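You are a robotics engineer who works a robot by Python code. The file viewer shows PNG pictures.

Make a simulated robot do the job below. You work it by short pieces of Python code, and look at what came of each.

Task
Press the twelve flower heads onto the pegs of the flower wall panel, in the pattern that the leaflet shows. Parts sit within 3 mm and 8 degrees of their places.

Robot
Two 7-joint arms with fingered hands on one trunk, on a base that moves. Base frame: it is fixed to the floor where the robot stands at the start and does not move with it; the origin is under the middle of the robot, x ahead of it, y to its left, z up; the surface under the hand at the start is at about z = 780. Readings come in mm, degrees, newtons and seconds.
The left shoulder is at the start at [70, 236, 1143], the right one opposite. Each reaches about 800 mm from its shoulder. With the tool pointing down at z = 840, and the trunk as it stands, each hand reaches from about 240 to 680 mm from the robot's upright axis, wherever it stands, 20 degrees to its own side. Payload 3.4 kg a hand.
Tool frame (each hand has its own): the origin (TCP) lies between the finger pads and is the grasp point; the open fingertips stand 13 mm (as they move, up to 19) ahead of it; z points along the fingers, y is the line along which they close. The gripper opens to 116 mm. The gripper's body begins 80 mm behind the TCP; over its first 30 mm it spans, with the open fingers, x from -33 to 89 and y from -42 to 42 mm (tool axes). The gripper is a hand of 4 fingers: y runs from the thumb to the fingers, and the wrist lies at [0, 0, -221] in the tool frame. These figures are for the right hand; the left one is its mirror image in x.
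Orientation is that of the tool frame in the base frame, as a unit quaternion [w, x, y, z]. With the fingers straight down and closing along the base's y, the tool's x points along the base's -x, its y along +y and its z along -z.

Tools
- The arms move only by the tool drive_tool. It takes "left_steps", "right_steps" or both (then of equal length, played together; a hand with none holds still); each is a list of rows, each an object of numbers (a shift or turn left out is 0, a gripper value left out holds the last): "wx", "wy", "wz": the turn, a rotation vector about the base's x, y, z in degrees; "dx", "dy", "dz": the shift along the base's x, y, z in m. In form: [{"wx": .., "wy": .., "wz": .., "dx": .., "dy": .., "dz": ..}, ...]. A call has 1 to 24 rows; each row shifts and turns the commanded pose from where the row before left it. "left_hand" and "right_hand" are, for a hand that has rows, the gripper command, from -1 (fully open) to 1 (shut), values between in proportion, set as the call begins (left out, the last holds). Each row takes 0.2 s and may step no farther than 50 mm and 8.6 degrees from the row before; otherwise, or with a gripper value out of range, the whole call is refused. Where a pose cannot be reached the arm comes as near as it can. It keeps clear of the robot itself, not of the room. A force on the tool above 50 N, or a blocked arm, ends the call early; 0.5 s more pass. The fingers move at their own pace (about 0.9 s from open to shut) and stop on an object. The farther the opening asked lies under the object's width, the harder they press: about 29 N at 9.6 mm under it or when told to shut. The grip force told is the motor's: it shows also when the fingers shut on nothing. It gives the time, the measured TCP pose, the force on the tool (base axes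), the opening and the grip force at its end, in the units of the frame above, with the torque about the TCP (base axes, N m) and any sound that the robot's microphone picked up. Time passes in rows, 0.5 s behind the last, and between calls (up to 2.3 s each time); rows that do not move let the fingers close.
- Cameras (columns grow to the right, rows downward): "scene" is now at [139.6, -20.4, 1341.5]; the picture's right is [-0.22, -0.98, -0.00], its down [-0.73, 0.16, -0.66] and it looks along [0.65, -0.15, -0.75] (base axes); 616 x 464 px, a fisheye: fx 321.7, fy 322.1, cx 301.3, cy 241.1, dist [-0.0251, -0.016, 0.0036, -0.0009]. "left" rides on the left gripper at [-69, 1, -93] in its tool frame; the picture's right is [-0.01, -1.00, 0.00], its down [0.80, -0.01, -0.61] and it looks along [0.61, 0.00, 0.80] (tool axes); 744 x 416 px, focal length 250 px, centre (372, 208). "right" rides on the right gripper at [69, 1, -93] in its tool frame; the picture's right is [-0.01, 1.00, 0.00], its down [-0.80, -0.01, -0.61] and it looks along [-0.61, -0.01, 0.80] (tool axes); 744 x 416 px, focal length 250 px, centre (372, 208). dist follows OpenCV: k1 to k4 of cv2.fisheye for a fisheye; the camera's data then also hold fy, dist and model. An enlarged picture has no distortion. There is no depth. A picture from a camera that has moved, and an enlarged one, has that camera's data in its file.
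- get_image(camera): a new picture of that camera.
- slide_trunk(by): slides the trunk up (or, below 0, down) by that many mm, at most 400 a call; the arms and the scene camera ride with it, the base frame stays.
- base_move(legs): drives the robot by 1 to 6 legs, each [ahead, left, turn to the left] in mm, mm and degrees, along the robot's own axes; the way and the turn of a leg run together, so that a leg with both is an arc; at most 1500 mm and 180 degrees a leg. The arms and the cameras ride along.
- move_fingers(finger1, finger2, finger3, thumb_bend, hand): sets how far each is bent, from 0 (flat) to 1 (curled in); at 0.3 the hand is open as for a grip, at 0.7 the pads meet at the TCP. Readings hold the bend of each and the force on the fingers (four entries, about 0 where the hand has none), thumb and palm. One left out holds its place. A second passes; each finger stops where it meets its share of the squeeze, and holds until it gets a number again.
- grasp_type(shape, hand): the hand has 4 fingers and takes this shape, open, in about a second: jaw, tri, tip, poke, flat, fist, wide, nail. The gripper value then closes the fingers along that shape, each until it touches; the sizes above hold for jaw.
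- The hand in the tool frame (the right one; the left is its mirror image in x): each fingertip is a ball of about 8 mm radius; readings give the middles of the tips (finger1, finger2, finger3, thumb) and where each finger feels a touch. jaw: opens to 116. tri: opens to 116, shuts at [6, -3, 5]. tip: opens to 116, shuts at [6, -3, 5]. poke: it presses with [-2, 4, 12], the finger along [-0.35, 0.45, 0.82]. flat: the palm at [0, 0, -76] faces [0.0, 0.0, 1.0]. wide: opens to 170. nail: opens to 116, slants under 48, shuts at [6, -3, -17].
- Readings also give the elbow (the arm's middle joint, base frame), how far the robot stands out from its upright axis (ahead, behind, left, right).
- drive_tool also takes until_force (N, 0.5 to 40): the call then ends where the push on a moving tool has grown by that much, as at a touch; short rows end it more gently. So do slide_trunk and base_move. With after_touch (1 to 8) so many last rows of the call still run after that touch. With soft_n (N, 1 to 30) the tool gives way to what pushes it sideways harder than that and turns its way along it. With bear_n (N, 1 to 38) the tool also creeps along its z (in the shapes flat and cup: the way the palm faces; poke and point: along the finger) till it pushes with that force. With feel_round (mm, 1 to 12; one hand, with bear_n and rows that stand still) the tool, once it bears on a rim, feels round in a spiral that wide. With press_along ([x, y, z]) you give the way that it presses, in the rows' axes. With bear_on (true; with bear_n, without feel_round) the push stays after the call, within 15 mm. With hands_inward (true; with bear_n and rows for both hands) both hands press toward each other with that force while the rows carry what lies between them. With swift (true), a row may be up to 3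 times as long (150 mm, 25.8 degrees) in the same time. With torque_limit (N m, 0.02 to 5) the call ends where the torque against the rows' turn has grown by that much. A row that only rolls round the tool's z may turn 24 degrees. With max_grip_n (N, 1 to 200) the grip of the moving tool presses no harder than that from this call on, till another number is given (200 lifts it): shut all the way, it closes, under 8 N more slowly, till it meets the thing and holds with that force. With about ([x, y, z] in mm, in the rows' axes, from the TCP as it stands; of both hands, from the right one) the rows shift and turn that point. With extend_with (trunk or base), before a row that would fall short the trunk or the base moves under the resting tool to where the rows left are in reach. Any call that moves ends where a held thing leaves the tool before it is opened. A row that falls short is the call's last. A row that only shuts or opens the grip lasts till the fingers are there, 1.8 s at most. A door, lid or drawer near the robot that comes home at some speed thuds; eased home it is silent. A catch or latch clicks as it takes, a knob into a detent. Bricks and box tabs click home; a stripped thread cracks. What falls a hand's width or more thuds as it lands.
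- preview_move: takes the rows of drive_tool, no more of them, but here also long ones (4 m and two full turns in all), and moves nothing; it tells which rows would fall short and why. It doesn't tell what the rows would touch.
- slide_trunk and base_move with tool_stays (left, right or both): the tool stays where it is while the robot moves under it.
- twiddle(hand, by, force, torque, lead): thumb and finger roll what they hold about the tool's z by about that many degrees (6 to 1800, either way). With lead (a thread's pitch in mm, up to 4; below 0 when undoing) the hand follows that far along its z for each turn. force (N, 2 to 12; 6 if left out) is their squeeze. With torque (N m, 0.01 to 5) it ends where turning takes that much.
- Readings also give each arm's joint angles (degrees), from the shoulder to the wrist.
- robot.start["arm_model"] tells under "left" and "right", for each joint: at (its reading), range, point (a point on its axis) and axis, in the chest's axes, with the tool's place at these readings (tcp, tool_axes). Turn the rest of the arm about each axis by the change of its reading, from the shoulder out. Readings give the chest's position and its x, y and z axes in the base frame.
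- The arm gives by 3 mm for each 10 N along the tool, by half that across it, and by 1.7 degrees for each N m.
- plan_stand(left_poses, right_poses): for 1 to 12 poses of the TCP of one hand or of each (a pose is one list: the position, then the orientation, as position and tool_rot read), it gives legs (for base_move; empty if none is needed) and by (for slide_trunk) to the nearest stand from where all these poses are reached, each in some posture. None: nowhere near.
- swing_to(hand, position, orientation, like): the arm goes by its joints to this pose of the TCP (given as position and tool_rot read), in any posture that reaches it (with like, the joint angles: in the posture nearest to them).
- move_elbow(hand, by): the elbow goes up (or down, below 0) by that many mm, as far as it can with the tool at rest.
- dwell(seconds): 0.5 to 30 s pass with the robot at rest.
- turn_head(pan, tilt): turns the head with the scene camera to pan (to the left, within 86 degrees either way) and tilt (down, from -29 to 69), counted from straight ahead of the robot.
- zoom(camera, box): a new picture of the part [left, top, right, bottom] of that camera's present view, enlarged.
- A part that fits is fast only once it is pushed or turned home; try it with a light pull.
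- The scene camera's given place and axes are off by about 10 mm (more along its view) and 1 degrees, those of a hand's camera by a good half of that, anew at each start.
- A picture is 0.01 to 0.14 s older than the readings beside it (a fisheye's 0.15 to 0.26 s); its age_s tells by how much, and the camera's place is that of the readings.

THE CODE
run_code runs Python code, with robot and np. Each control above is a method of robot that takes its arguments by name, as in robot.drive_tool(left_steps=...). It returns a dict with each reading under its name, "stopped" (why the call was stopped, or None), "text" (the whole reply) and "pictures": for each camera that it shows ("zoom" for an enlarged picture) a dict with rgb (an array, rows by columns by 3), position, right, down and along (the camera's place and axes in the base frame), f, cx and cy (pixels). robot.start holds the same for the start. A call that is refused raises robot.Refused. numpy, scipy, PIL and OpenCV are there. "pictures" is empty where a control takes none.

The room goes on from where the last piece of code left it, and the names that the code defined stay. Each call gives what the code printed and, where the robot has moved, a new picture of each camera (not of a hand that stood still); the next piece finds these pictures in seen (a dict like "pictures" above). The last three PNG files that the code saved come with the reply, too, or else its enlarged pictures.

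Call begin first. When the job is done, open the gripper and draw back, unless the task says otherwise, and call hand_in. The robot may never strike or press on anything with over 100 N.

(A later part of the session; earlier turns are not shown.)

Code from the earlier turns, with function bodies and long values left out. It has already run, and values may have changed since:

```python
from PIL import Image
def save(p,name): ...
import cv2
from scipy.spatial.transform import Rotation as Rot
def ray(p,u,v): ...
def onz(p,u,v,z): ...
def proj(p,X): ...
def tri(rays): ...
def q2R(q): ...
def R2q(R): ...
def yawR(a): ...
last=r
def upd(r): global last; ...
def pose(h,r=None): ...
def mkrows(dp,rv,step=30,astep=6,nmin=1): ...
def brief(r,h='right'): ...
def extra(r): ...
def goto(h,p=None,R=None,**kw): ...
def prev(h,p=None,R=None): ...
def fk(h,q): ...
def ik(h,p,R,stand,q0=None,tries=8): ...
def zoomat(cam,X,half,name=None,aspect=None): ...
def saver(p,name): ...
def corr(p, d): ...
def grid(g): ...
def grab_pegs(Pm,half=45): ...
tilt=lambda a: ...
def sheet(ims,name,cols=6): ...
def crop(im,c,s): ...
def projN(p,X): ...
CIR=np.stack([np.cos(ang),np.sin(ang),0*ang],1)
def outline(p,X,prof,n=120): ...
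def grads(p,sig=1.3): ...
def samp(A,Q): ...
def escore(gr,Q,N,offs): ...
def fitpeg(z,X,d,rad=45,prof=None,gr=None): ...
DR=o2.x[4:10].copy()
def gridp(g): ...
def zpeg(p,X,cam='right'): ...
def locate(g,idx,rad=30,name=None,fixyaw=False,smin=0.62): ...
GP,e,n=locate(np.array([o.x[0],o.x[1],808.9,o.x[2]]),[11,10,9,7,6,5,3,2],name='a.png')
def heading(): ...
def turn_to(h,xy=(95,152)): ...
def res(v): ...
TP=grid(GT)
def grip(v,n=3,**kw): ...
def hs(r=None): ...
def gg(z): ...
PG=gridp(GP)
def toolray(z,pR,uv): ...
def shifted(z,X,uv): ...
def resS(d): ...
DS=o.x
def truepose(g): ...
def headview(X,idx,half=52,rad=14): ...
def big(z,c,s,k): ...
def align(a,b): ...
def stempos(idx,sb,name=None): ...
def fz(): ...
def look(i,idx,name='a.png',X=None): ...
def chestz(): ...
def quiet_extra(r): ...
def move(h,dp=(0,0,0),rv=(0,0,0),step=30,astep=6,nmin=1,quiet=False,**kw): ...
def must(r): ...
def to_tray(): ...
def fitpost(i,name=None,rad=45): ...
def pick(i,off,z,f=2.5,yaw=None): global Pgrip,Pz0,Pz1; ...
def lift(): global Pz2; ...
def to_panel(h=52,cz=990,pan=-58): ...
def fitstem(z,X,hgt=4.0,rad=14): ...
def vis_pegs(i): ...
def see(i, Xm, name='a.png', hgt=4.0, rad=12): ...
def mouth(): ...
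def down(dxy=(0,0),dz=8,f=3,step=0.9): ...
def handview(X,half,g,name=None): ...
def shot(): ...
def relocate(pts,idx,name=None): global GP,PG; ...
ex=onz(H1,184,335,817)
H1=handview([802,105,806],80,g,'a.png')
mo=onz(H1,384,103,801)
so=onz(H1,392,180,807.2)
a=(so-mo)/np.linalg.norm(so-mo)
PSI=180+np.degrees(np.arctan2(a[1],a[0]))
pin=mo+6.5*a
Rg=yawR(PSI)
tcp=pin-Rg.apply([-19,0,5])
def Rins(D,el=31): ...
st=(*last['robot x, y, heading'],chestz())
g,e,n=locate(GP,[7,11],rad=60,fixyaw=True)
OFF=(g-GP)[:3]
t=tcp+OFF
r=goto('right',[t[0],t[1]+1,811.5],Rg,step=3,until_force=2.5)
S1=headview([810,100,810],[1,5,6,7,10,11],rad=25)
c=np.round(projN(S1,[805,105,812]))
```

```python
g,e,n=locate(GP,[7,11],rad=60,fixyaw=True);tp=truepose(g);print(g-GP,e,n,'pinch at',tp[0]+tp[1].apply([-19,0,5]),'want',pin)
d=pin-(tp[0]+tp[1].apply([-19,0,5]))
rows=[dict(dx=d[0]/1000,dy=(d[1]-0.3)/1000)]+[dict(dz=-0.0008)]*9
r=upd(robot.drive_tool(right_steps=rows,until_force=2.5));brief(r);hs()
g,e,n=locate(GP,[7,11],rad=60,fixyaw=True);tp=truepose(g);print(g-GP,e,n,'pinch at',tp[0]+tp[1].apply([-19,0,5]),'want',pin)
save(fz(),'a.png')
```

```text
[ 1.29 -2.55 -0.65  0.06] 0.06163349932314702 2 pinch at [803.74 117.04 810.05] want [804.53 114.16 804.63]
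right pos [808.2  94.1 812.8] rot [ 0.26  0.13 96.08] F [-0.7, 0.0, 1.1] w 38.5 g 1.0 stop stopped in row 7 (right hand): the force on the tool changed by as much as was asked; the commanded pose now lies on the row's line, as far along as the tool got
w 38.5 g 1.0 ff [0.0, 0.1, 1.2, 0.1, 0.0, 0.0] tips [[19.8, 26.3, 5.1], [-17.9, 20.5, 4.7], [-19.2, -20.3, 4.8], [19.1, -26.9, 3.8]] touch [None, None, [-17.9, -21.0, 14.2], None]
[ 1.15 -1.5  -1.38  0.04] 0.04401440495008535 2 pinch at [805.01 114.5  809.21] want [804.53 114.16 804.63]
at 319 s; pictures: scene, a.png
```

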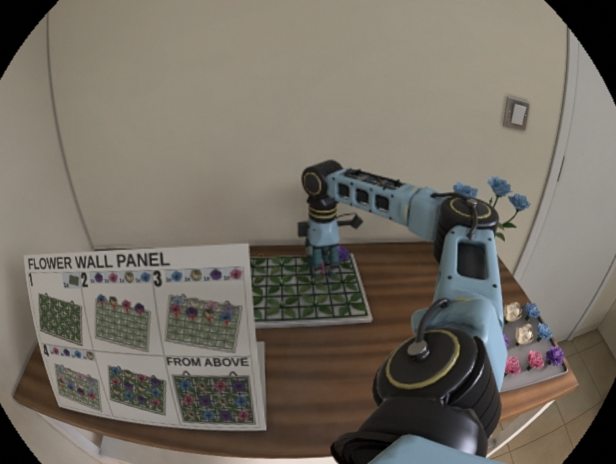

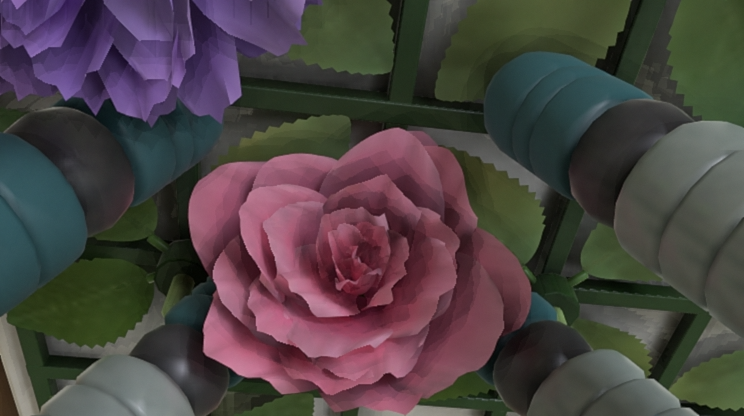

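```python
DZ=3.8
DR[:3]+=-DZ*np.array([0,-0.61,0.80]);GP[2]+=DZ;PG=gridp(GP);TP[:,2]+=DZ;pin[2]+=DZ;mo[2]+=DZ
DS[:3]+=DZ*np.array([0,-0.6,-0.8])*np.array([1,0.8/0.6,0.6/0.8])
g,e,n=locate(GP,[7,11],rad=60,fixyaw=True);print(g-GP,e,n)
Pa=fz()
r=upd(robot.drive_tool(right_steps=[{}],max_grip_n=6))
r=upd(robot.move_fingers(finger2=0.70,finger3=0.70,hand='right'));hs();print(r['right_bend'],r['right_force'])
if min(r['right_finger forces'][1:3])<3: r=upd(robot.dwell(seconds=0.5));hs()
Pb=fz();sheet([gg(Pa),gg(Pb)],'a.png',2)
S1=headview([810,100,814],[1,5,6,7,10,11],rad=25);c=np.round(projN(S1,[805,105,816]));Image.fromarray(big(S1,c,90,5)).save('b.png')
```

```text
[ 1.16 -1.5  -1.37  0.04] 0.04422408797468101 2
w 38.5 g 0.2 ff [0.0, 0.0, 0.0, 0.0, 0.0, 0.1] tips [[19.8, 26.3, 5.1], [-18.7, 14.9, 4.7], [-18.4, -14.1, 4.2], [19.1, -26.9, 3.8]] touch None
[0.57, 0.66, 0.66, 0.57] [0.0, -0.1, 1.1]
w 38.5 g 0.4 ff [0.0, 0.7, 0.5, 0.1, 0.0, 0.0] tips [[19.8, 26.3, 5.1], [-18.3, 13.0, 4.5], [-18.9, -13.2, 3.6], [19.1, -26.9, 3.8]] touch [None, [-16.6, 8.6, 8.1], [-17.6, -5.4, 3.1], None]
head offs [[5.4, -1.0], [5.6, -1.2], [5.2, -1.2], [5.4, -0.6], [5.9, -1.4], [5.6, -1.0]]
at 321 s; pictures: scene, a.png, b.png
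```

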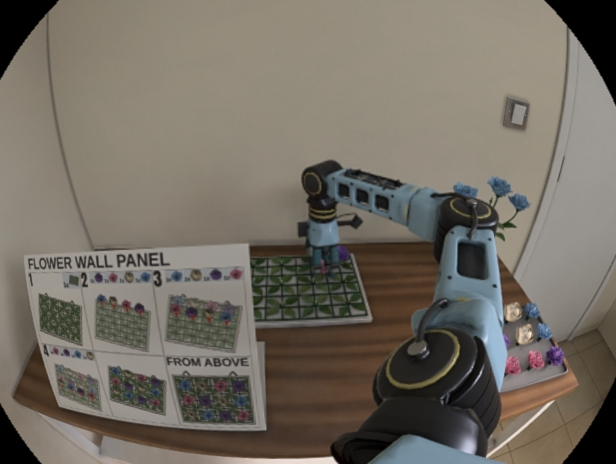

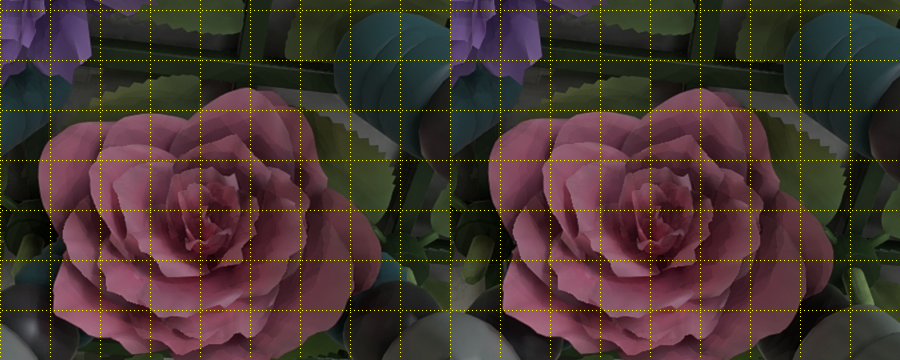

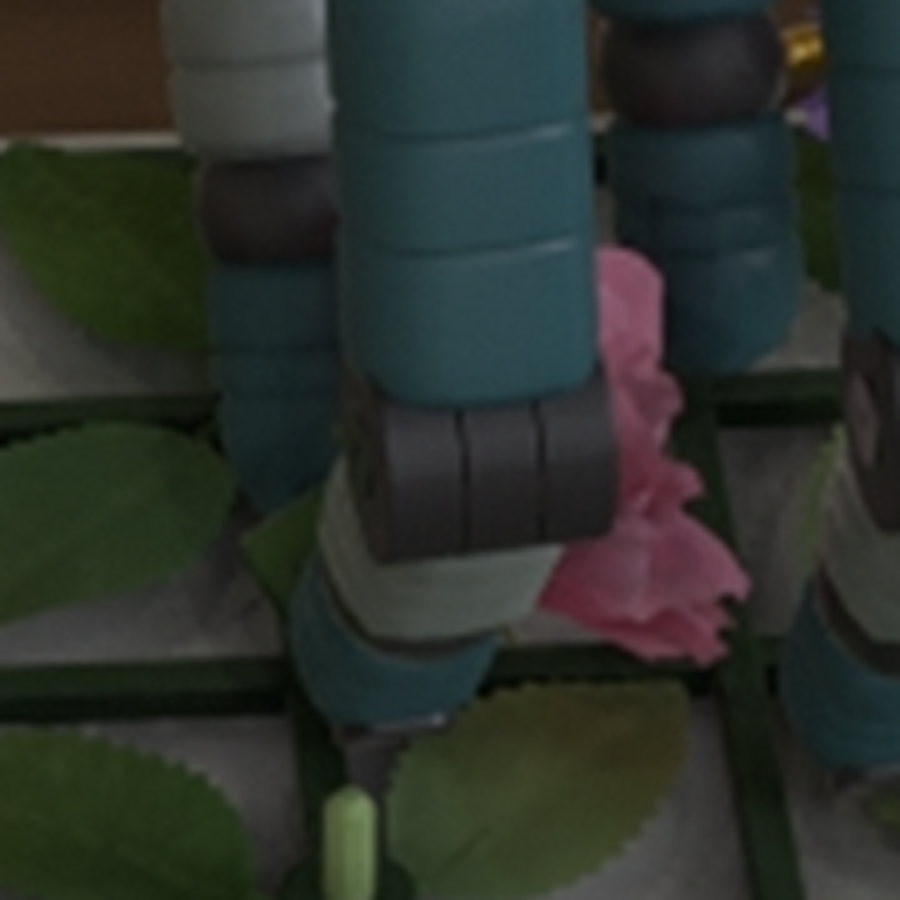

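```python
r=upd(robot.dwell(seconds=1.0));hs();print(r['right_bend'],r['right_mean force'])
if min(r['right_finger forces'][1:3])<3:
    r=upd(robot.move_fingers(finger2=0.72,finger3=0.72,hand='right'));hs();print(r['right_bend'],r['right_force'])
Pc=fz();sheet([gg(Pb),gg(Pc)],'a.png',2)
```

```text
w 38.5 g 1.9 ff [0.1, 2.7, 1.0, 0.0, 0.0, 0.1] tips [[19.8, 26.3, 5.1], [-19.1, 12.9, 5.9], [-17.9, -12.2, 4.6], [19.1, -26.9, 3.8]] touch [None, [-18.1, 10.2, 10.8], [-17.8, -5.8, 3.5], None]
[0.57, 0.67, 0.67, 0.57] [0.07, -0.06, 0.84]
w 38.5 g 2.5 ff [0.0, 3.2, 1.7, 0.0, 0.0, 0.1] tips [[19.8, 26.3, 5.1], [-18.6, 12.1, 4.9], [-18.2, -11.3, 5.2], [19.1, -26.9, 3.8]] touch [None, [-17.9, 10.5, 10.3], [-18.3, -4.5, 4.6], None]
[0.57, 0.67, 0.68, 0.57] [-1.2, 0.0, 2.0]
at 323 s; pictures: scene, a.png
```

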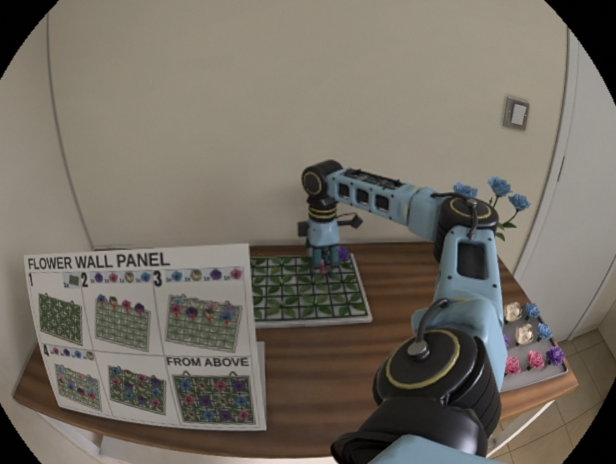

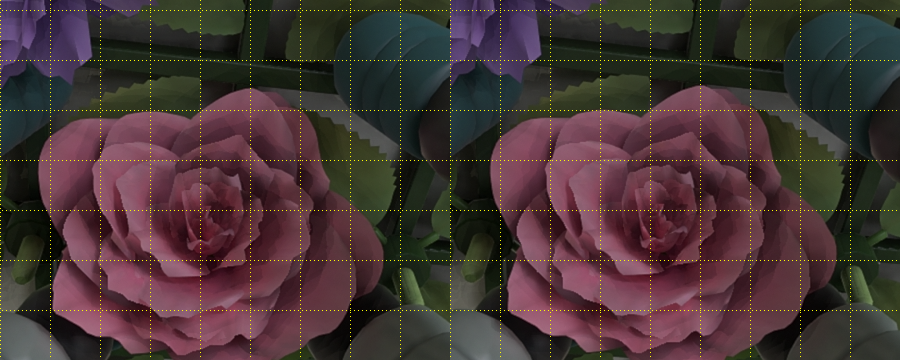

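```python
r=move('right',(0,0,4),step=1.5);hs()
r=upd(robot.move_fingers(finger2=0.72,finger3=0.72,hand='right'));hs();print(r['right_bend'],r['right_force'],quiet_extra(r))
Pd=fz();sheet([gg(Pc),gg(Pd)],'a.png',2)
```

```text
right pos [808.3  93.7 814.4] rot [ 0.26  0.26 96.16] F [0.4, 0.1, 0.3] w 38.5 g 1.8 stop None
w 38.5 g 1.8 ff [0.1, 1.5, 1.6, 0.1, 0.0, 0.0] tips [[19.8, 26.3, 5.1], [-18.6, 12.1, 4.9], [-18.2, -11.3, 5.2], [19.1, -26.9, 3.8]] touch [None, [-17.5, 5.8, 4.6], [-17.6, -5.1, 4.0], None]
w 38.5 g 1.8 ff [0.0, 2.3, 2.1, 0.0, 0.1, 0.1] tips [[19.8, 26.3, 5.1], [-18.6, 12.1, 4.9], [-18.2, -11.3, 5.2], [19.1, -26.9, 3.8]] touch [None, [-18.0, 6.1, 5.0], [-18.2, -5.1, 4.0], None]
[0.57, 0.67, 0.68, 0.57] [-0.3, -1.0, 0.4] []
at 325 s; pictures: scene, a.png
```

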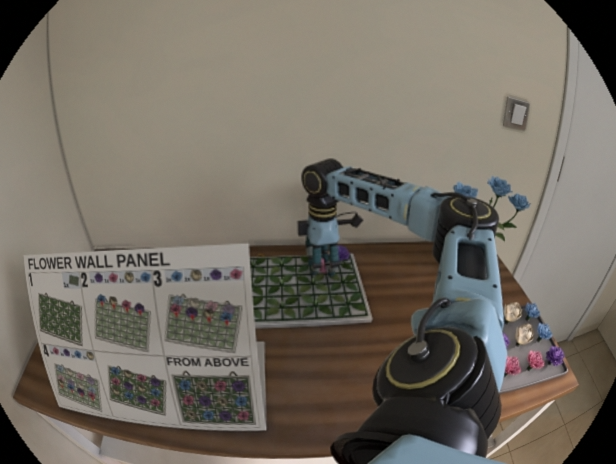

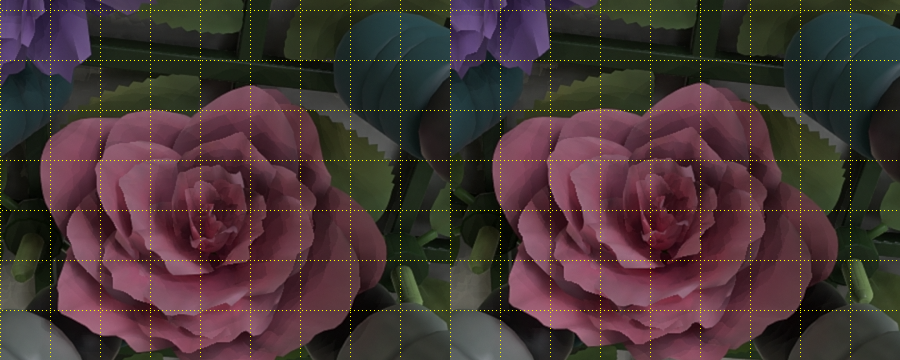

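```python
r=upd(robot.drive_tool(right_steps=[{}],max_grip_n=20))
r=upd(robot.move_fingers(finger2=0.74,finger3=0.74,hand='right'));hs();print(r['right_bend'],r['right_force'],quiet_extra(r))
Pe=fz()
r=move('right',(0,0,10),step=2);hs()
Pf=fz();sheet([gg(Pd),gg(Pe),gg(Pf)],'a.png',3)
S1=headview([810,100,814],[1,5,6,7,10,11],rad=25);c=np.round(projN(S1,[805,105,826]));Image.fromarray(big(S1,c,90,5)).save('b.png')
```

```text
w 38.5 g 6.4 ff [0.1, 6.4, 6.4, 0.1, 0.0, 0.0] tips [[19.8, 26.3, 5.1], [-18.6, 12.1, 4.9], [-19.1, -9.7, 4.3], [19.1, -26.9, 3.8]] touch [None, [-18.7, 5.7, 5.4], [-18.9, -3.1, 4.1], None]
[0.57, 0.67, 0.69, 0.57] [0.1, -0.3, 0.1] []
right pos [808.3  93.3 826.1] rot [ 0.26  0.26 96.16] F [-0.4, -0.3, -0.1] w 38.5 g 6.6 stop None
w 38.5 g 6.6 ff [0.1, 6.5, 6.5, 0.1, 0.2, 0.1] tips [[19.8, 26.3, 5.1], [-18.6, 12.1, 4.9], [-19.1, -9.7, 4.3], [19.1, -26.9, 3.8]] touch [None, [-17.9, 5.4, 5.4], [-18.4, -4.5, 3.6], None]
head offs [[5.4, -1.0], [5.8, -1.2], [5.2, -1.0], [5.2, -0.6], [5.7, -1.4], [5.6, -1.0]]
at 328 s; pictures: scene, right, a.png, b.png
```

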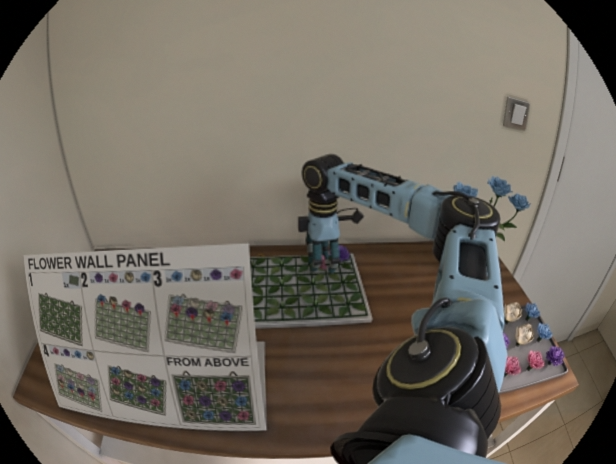

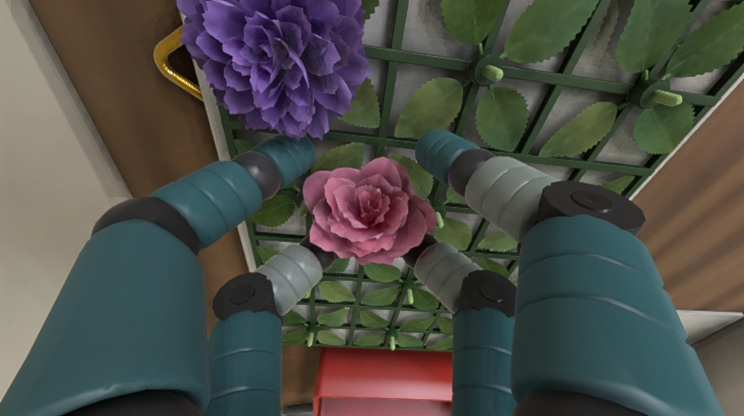

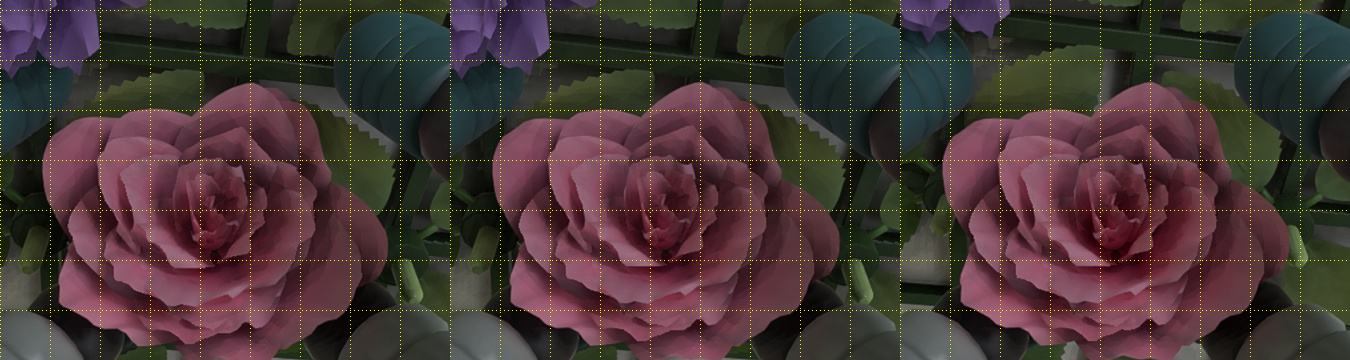

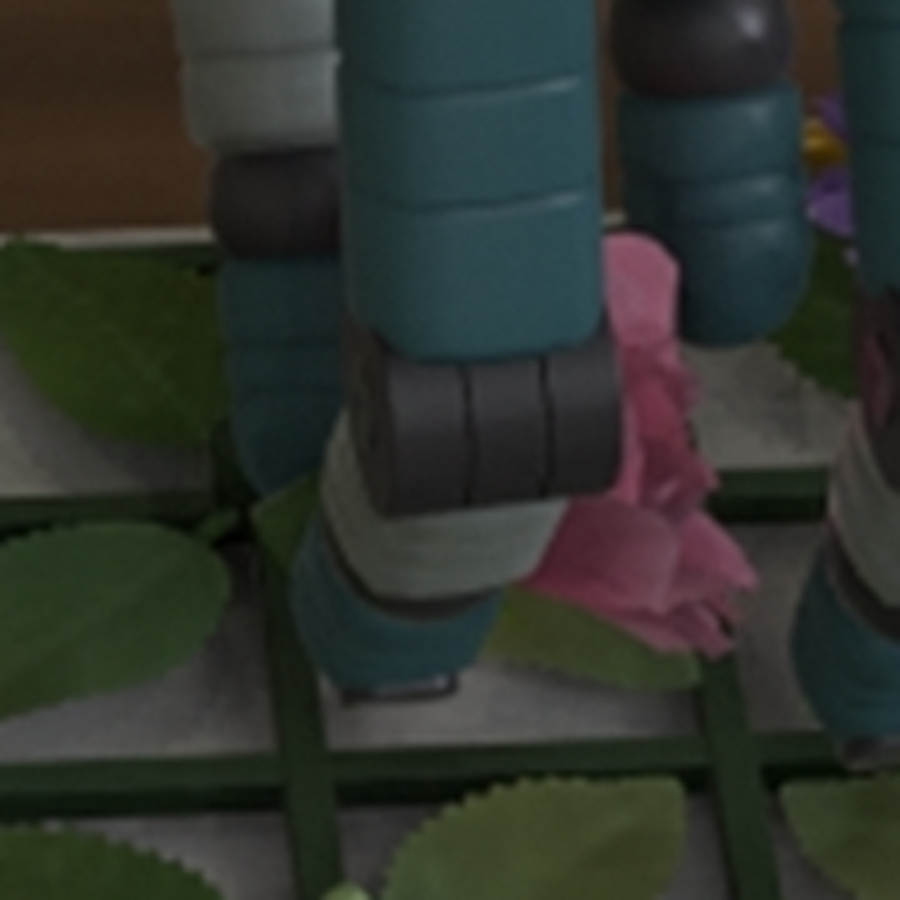

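```python
pinch=np.array([-18.5,0.7,4.6])
def axis_from_heart(z,uv,L=26):
    o_,d_=toolray(corr(z,DR),pose('right'),uv);ts=np.linspace(40,130,1801);Xs=o_+ts[:,None]*d_
    k=np.argmax(np.linalg.norm(Xs-pinch,axis=1)<L);return (Xs[k]-pinch)/L
at=axis_from_heart(Pf,(360,242));print('axis in tool',at,np.degrees(np.arcsin(-at[2])))
print('lying (should be ~34 deg)',np.degrees(np.arcsin(-axis_from_heart(Pf,(355,253))[2])))
sb=pinch-6.5*at
R0=Rins(-10,np.degrees(np.arcsin(-at[2])));Ri=align(R0.apply(at),[0,0,1])*R0
must(move('right',(0,0,20),step=5,quiet=True));must(move('right',(0,0,35),step=12,quiet=True))
i=2;t=PG[i]+[-15,0,45]-Ri.apply(sb);print(t)
print(prev('right',t,Ri))
```

```text
axis in tool [ 0.88  0.03 -0.47] 27.7157937053859
lying (should be ~34 deg) 31.53580961665924
[826.91 115.72 883.05]
every row is in reach
right fingertips at the last pose, as now bent (base frame): [[835.0, 89.0, 899.0], [819.0, 105.0, 865.0], [822.0, 127.0, 865.0], [843.0, 141.0, 898.0]]
at 330 s; pictures: scene, right
```

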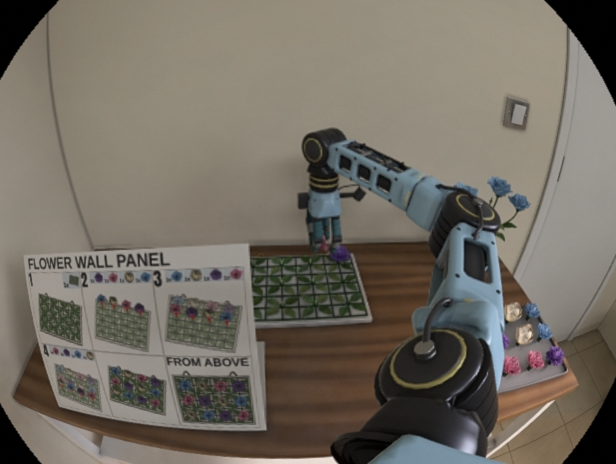

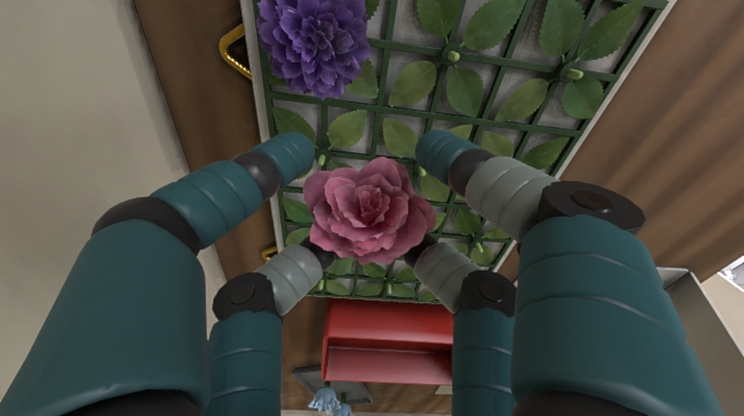

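```python
R0=Rins(-3,np.degrees(np.arcsin(-at[2])));Ri=align(R0.apply(at),[0,0,1])*R0
t=PG[i]+[-5,0,45]-Ri.apply(sb)
r=goto('right',t,Ri,astep=5);hs();print(r['right_joint angles'],r['right_elbow'])
Pg=fz();sheet([gg(Pf),gg(Pg)],'a.png',2)
S1=zoomat('scene',PG[i]+[0,0,30],52,'b.png')
```

```text
right pos [835.3 118.2 883.9] rot [-91.92   4.46 152.96] F [0.4, 0.2, 0.9] w 38.5 g 6.3 stop None
w 38.5 g 6.3 ff [0.0, 6.2, 6.0, 0.0, 0.0, 0.0] tips [[19.0, 26.5, 5.3], [-18.6, 12.1, 4.9], [-19.1, -9.7, 4.3], [19.1, -26.9, 3.8]] touch [None, [-18.8, 5.8, 5.4], [-18.5, -3.5, 4.1], None]
[43.7, 108.2, -63.9, 123.1, 22.8, -66.1, -167.7] [519.9, -126.6, 1104.8]
at 335 s; pictures: scene, right, a.png, b.png
```

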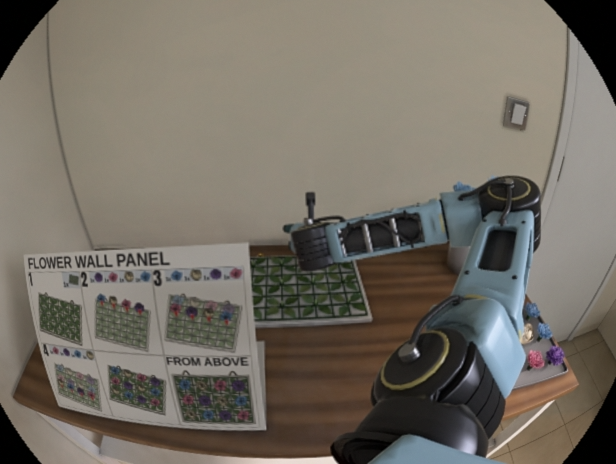

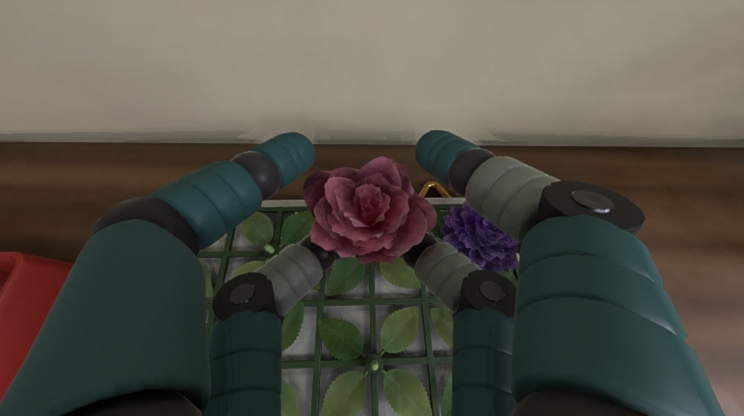

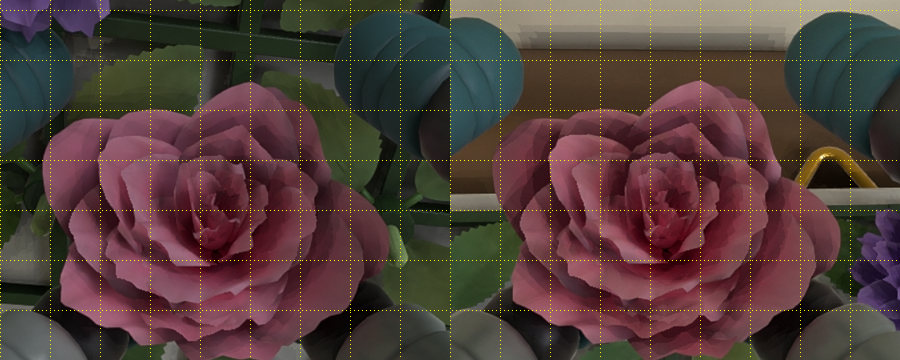

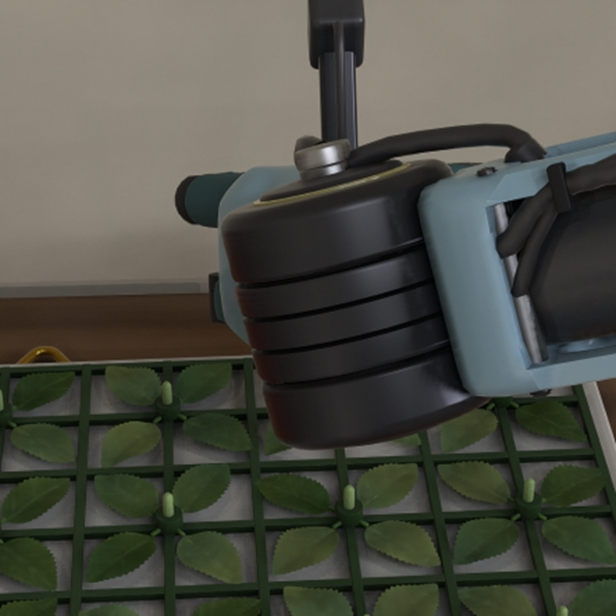

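```python
def rel(i,idx,name=None):
    global g,tp
    g,e,n=locate(GP,idx,rad=60,fixyaw=True,name=name);tp=truepose(g);d=tp[0]+tp[1].apply(sb)-PG[i]
    print('off',(g-GP)[:3],'res %.2f n %d'%(e,n),'mouth rel tip',d);return d
d=rel(i,[6,1],'b.png')
r=move('right',(-d[0],-d[1],14-d[2]),step=6,until_force=2.5)
d=rel(i,[6,1],'b.png')
```

```text
off [ 0.19 -0.48 -0.32] res 0.05 n 2 mouth rel tip [-6.78  2.45 46.18]
right pos [842.5 116.  852.4] rot [-91.92   4.28 152.96] F [-0.3, -0.7, 0.2] w 38.5 g 6.2 stop None
off [-0.56 -0.7  -0.94] res 0.05 n 2 mouth rel tip [ 1.17  0.51 15.3 ]
at 336 s; pictures: scene, right, b.png
```

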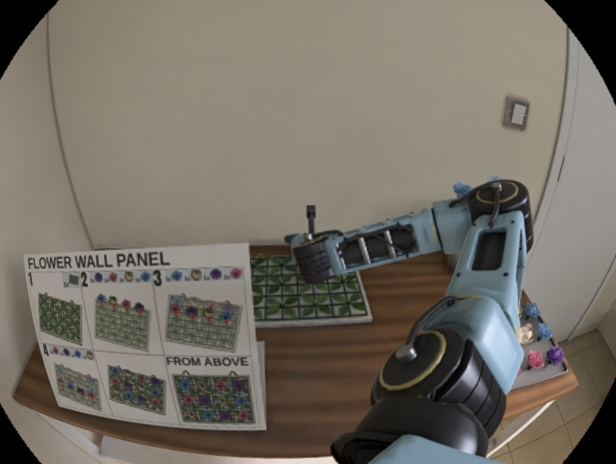

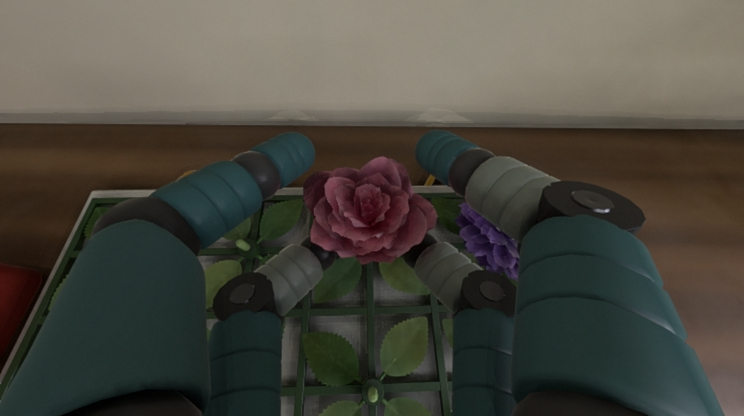

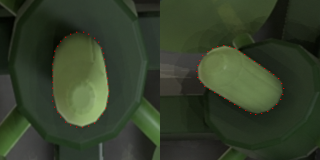

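```python
for dz in (-4,-4,-3):
    t0=last['clock'];r=upd(robot.slide_trunk(by=dz));print(r['clock']-t0,r['chest position'],r['right_position'],quiet_extra(r))
    d=rel(i,[6,1])
```

```text
0.8999999999999773 [96.5, 152.3, 1049.1] [841.9, 115.9, 848.2] []
off [-1.01 -0.59 -1.05] res 0.06 n 2 mouth rel tip [ 1.02  0.3  11.21]
0.9000000000000341 [96.2, 151.9, 1044.8] [841.2, 117.0, 843.6] []
off [-0.03 -0.23 -0.79] res 0.04 n 2 mouth rel tip [-0.66  1.04  6.35]
0.6999999999999886 [96.2, 151.9, 1044.8] [842.1, 115.6, 841.4] []
off [-1.02 -0.26 -0.57] res 0.04 n 2 mouth rel tip [ 1.24 -0.33  3.93]
at 339 s; pictures: scene, right, left, 674_zoom.png, 677_zoom.png, 678_zoom.png
```

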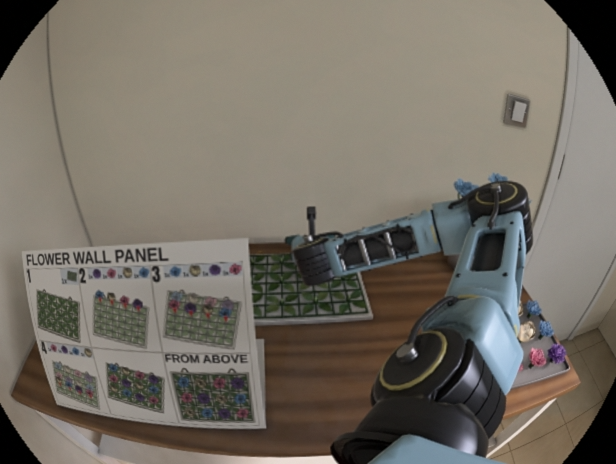

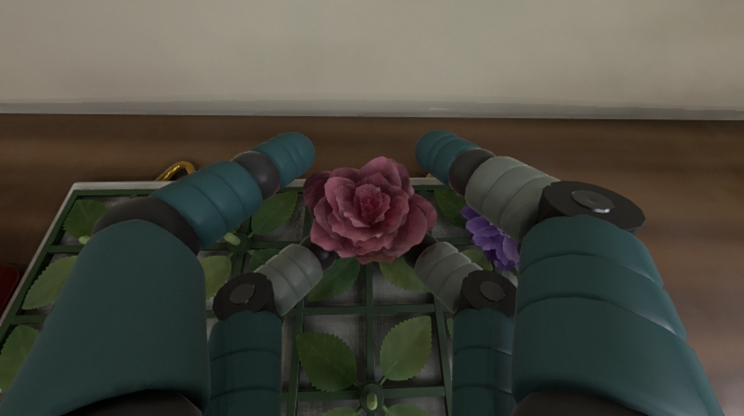

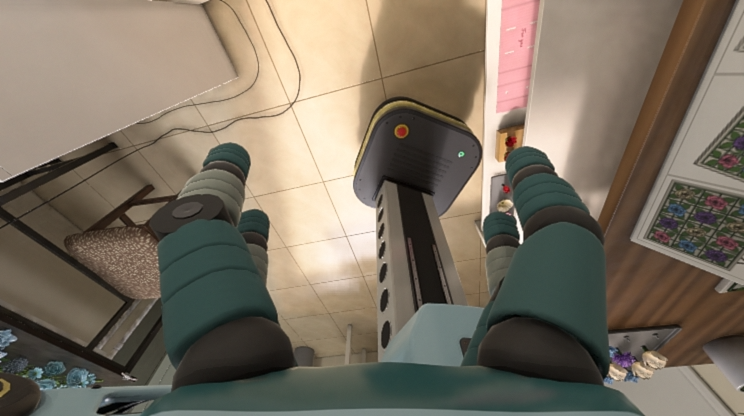

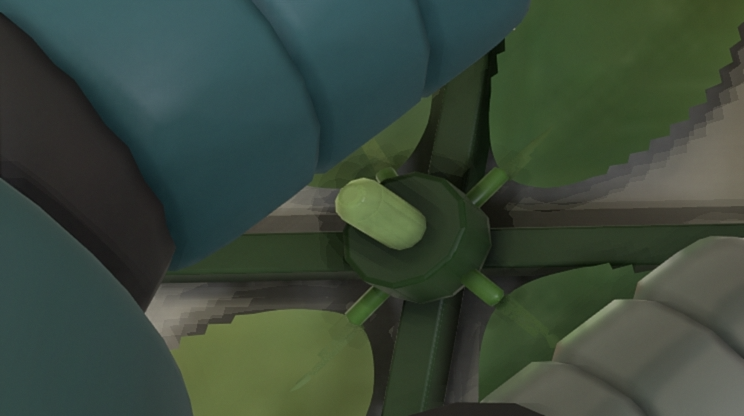

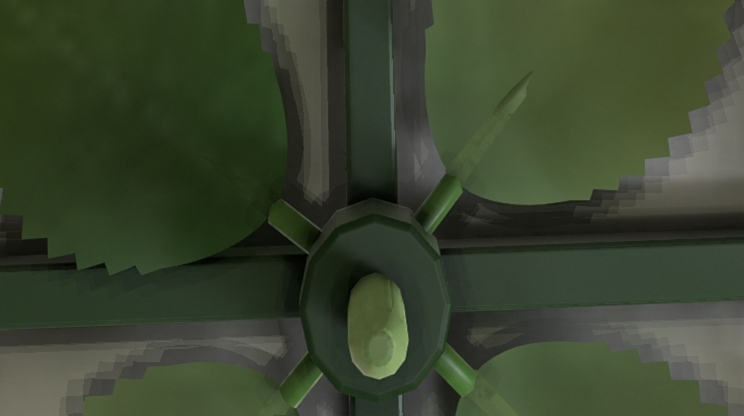

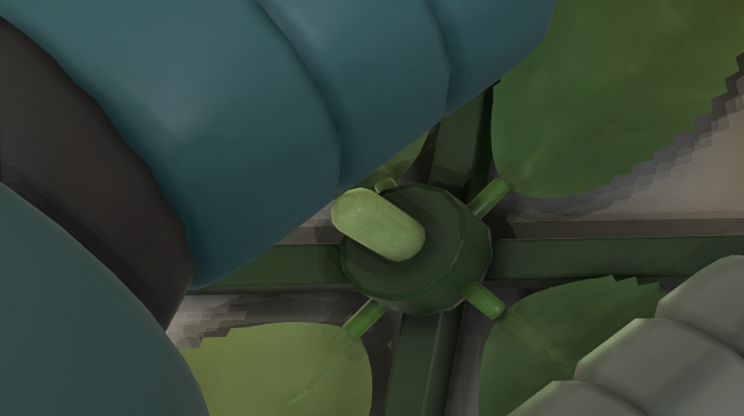

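```python
r=down((-0.7,-0.4),11,f=2.5)
d=rel(i,[6,0],'b.png')
Ph=fz();sheet([gg(Pg),gg(Ph)],'a.png',2)
```

```text
right pos [842.3 114.9 834.4] rot [-91.92   4.28 152.96] F [-0.4, 0.4, 0.2] w 38.5 g 6.5 stop stopped in row 13 (right hand): the force on the tool changed by as much as was asked; the commanded pose now lies on the row's line, as far along as the tool got
["stopped in row 13 (right hand): the force on the tool changed by as much as was asked; the commanded pose now lies on the row's line, as far along as the tool got"]
w 38.5 g 6.5 ff [0.0, 6.8, 6.2, 0.1, 0.0, 0.1] tips [[19.0, 26.5, 5.3], [-18.4, 11.2, 5.0], [-19.1, -9.7, 4.3], [19.1, -26.9, 3.8]] touch [None, [-18.4, 6.2, 5.7], [-18.6, -3.6, 3.9], None]
off [-1.71 -1.51  0.74] res 0.05 n 2 mouth rel tip [ 2.13  0.22 -4.38]
at 342 s; pictures: scene, right, b.png, a.png
```

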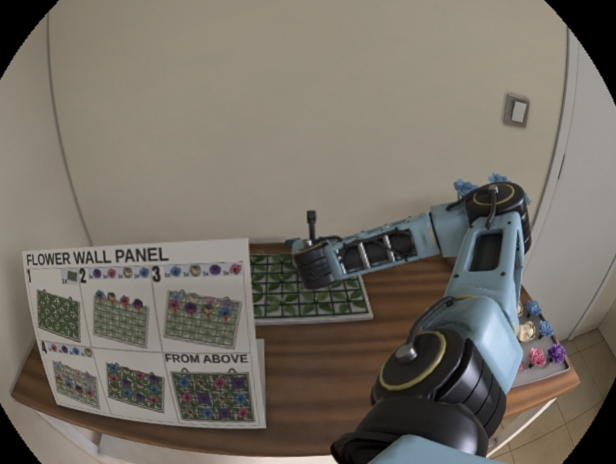

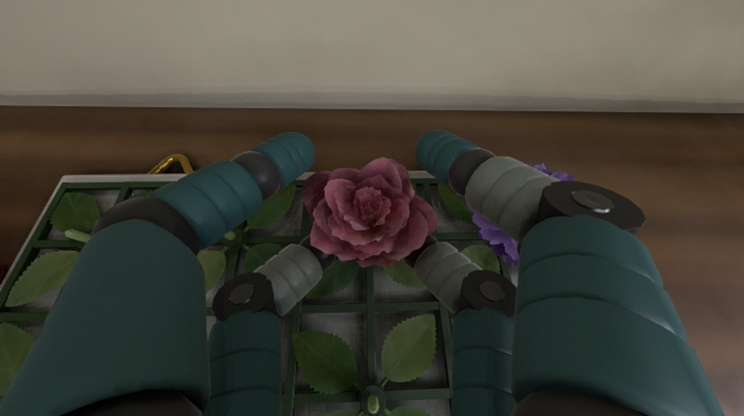

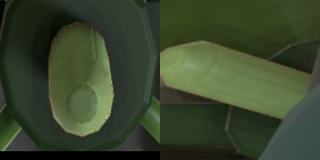

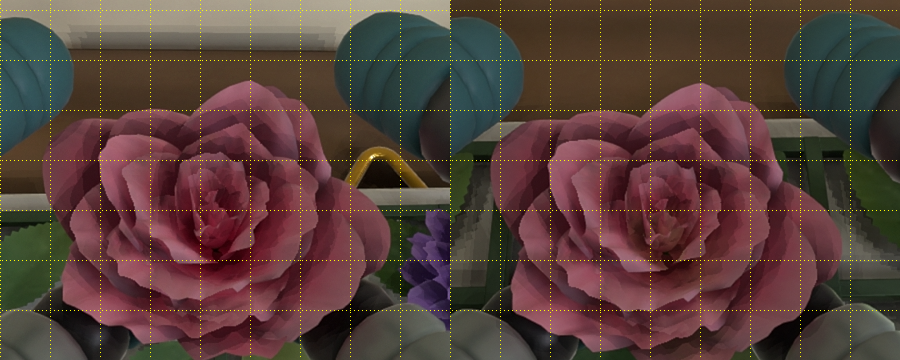

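```python
r=down((-0.5,0),9,f=11,step=0.7)
r=upd(robot.dwell(seconds=0.5));print(r['right_mean force'],quiet_extra(r))
d=rel(i,[6,0],'b.png')
Ph=fz();sheet([gg(Pg),gg(Ph)],'a.png',2)
```

```text
right pos [840.7 115.3 828.6] rot [-92.26   4.28 152.76] F [0.9, 0.4, 7.4] w 38.5 g 7.2 stop None
[]
w 38.5 g 7.2 ff [0.0, 7.4, 7.2, 0.1, 0.0, 0.0] tips [[19.0, 26.5, 5.3], [-18.4, 11.2, 5.0], [-19.1, -9.7, 4.3], [19.1, -26.9, 3.8]] touch [None, [-19.6, 5.3, 5.3], [-19.2, -3.8, 4.6], None]
[0.63, -0.4, 7.62] []
off [-1.36 -0.91 -0.92] res 0.02 n 2 mouth rel tip [ 0.28 -0.01 -8.94]
at 346 s; pictures: scene, right, b.png, a.png
```

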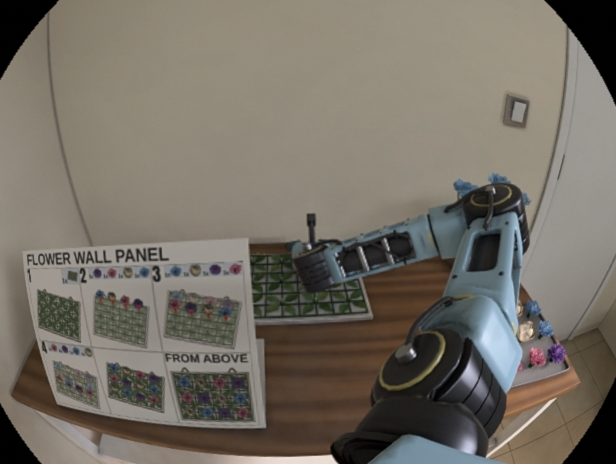

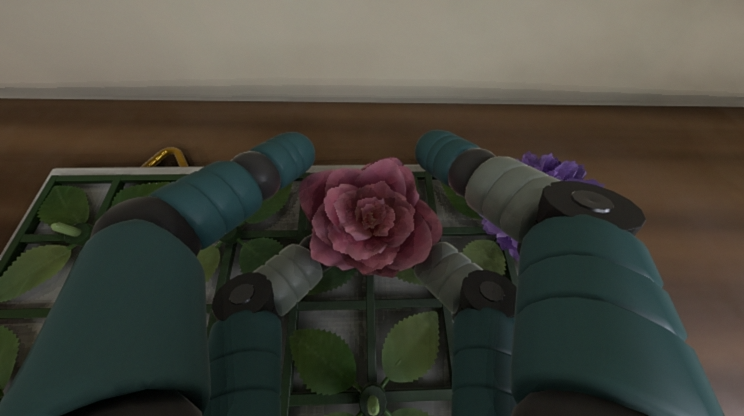

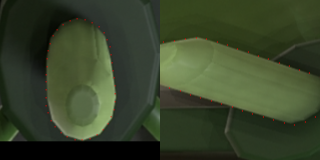

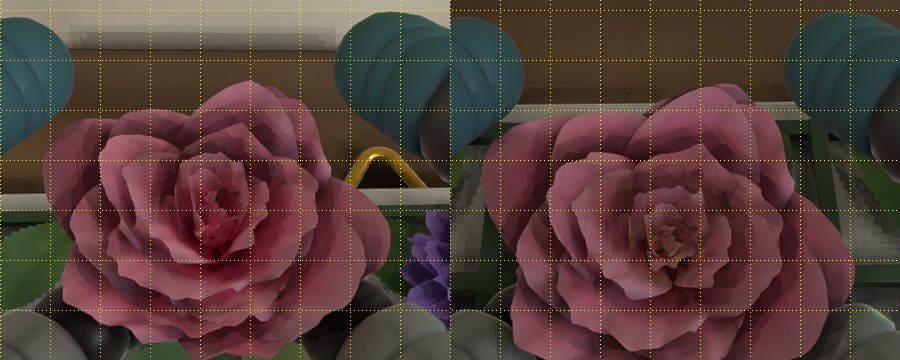

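```python
r=move('right',(0,0,2.5),step=1);hs()
r=upd(robot.move_fingers(finger1=0.49,thumb_bend=0.49,finger2=0.615,finger3=0.615,hand='right'));hs();print(quiet_extra(r))
Pi=fz();sheet([gg(Ph),gg(Pi)],'a.png',2)
```

```text
right pos [840.7 115.2 828.7] rot [-92.13   4.46 152.83] F [0.5, -0.8, 5.0] w 38.5 g 6.5 stop None
w 38.5 g 6.5 ff [0.0, 7.0, 7.1, 0.0, 0.0, 0.1] tips [[19.0, 26.5, 5.3], [-18.4, 11.2, 5.0], [-19.1, -9.7, 4.3], [19.1, -26.9, 3.8]] touch [None, [-19.4, 6.8, 4.8], [-18.8, -4.7, 3.9], None]
w 61.8 g 0.1 ff [0.1, 0.0, 0.1, 0.1, 0.0, 0.1] tips [[18.9, 38.2, 5.0], [-19.1, 21.1, 3.6], [-19.5, -21.4, 4.3], [18.5, -39.5, 4.2]] touch None
[]
at 347 s; pictures: scene, right, a.png
```

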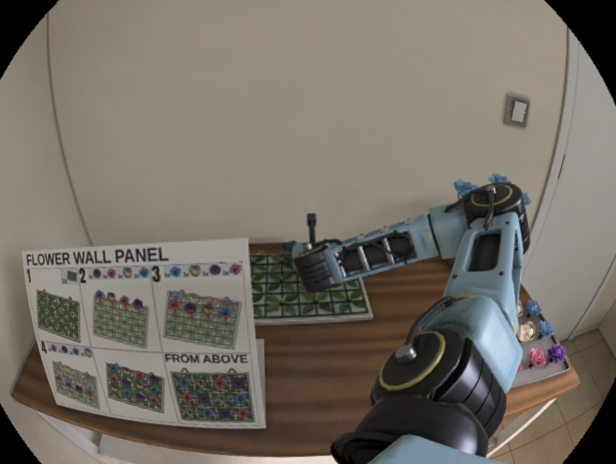

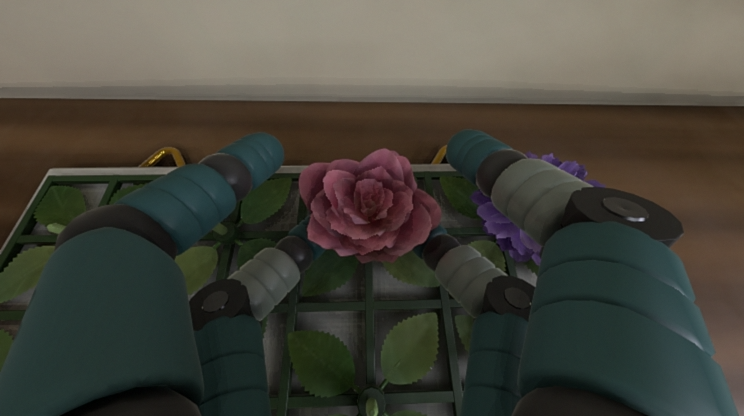

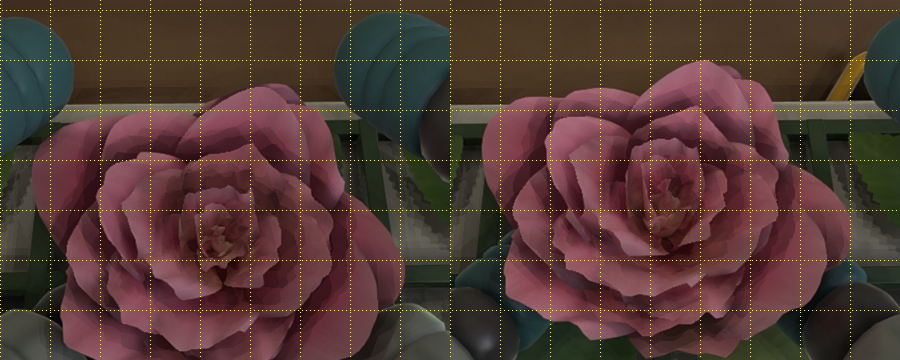

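```python
r=must(move('right',(-3,0,4),step=2,until_force=2.5,quiet=True))
r=must(move('right',(-50,2,4),step=4,until_force=2.5));hs()
r=must(move('right',(-15,0,55),step=12,quiet=True))
print(prev('right',[780,100,890],yawR(90)))
r=must(goto('right',[780,100,890],yawR(90),quiet=True))
r=must(goto('right',[780,110,890],yawR(0),astep=8));print(r['right_joint angles'],r['right_elbow'])
def lookpeg(i,name='a.png'):
    z=headview(PG[i]+[-25,0,0],vis_pegs(i),rad=25);c=np.round(projN(z,PG[i]+[0,0,8]));im=big(z,c,80,5)
    for q in (projN(z,PG[i]+5.35*CIR-[0,0,10])[:]-c+80)*5: cv2.circle(im,(int(q[0]),int(q[1])),1,(255,255,0),-1)
    Image.fromarray(im).save(name);return z
z=lookpeg(2)
g,e,n=locate(GP,[7,6,5],rad=60);print(g-GP,e,n)
```

```text
right pos [789.8 117.7 835.8] rot [-92.19   4.11 152.94] F [-0.6, 0.9, -0.5] w 61.8 g 0.2 stop None
w 61.8 g 0.2 ff [0.0, 0.0, 0.0, 0.0, 0.0, 0.0] tips [[18.9, 38.2, 5.0], [-18.5, 20.7, 4.5], [-18.8, -22.1, 5.5], [18.5, -39.5, 4.2]] touch None
every row is in reach
right fingertips at the last pose, as now bent (base frame): [[741.0, 80.0, 884.0], [758.0, 118.0, 884.0], [801.0, 119.0, 884.0], [818.0, 81.0, 885.0]]
right pos [778.5 109.8 887.3] rot [0.   0.23 0.11] F [-0.1, -0.7, 1.2] w 61.9 g 0.0 stop None
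[55.5, 93.1, -45.9, 86.5, 91.3, -99.7, -43.3] [551.2, -90.1, 1058.7]
head offs [[7.4, -0.6], [7.1, -0.6], [7.1, -0.4], [7.2, 0.3], [7.6, -0.6], [7.4, -0.6], [7.6, 0.1]]
[-0.44 -0.76 -0.54 -0.19] 0.021695199991460076 3
at 360 s; pictures: scene, right, a.png
```

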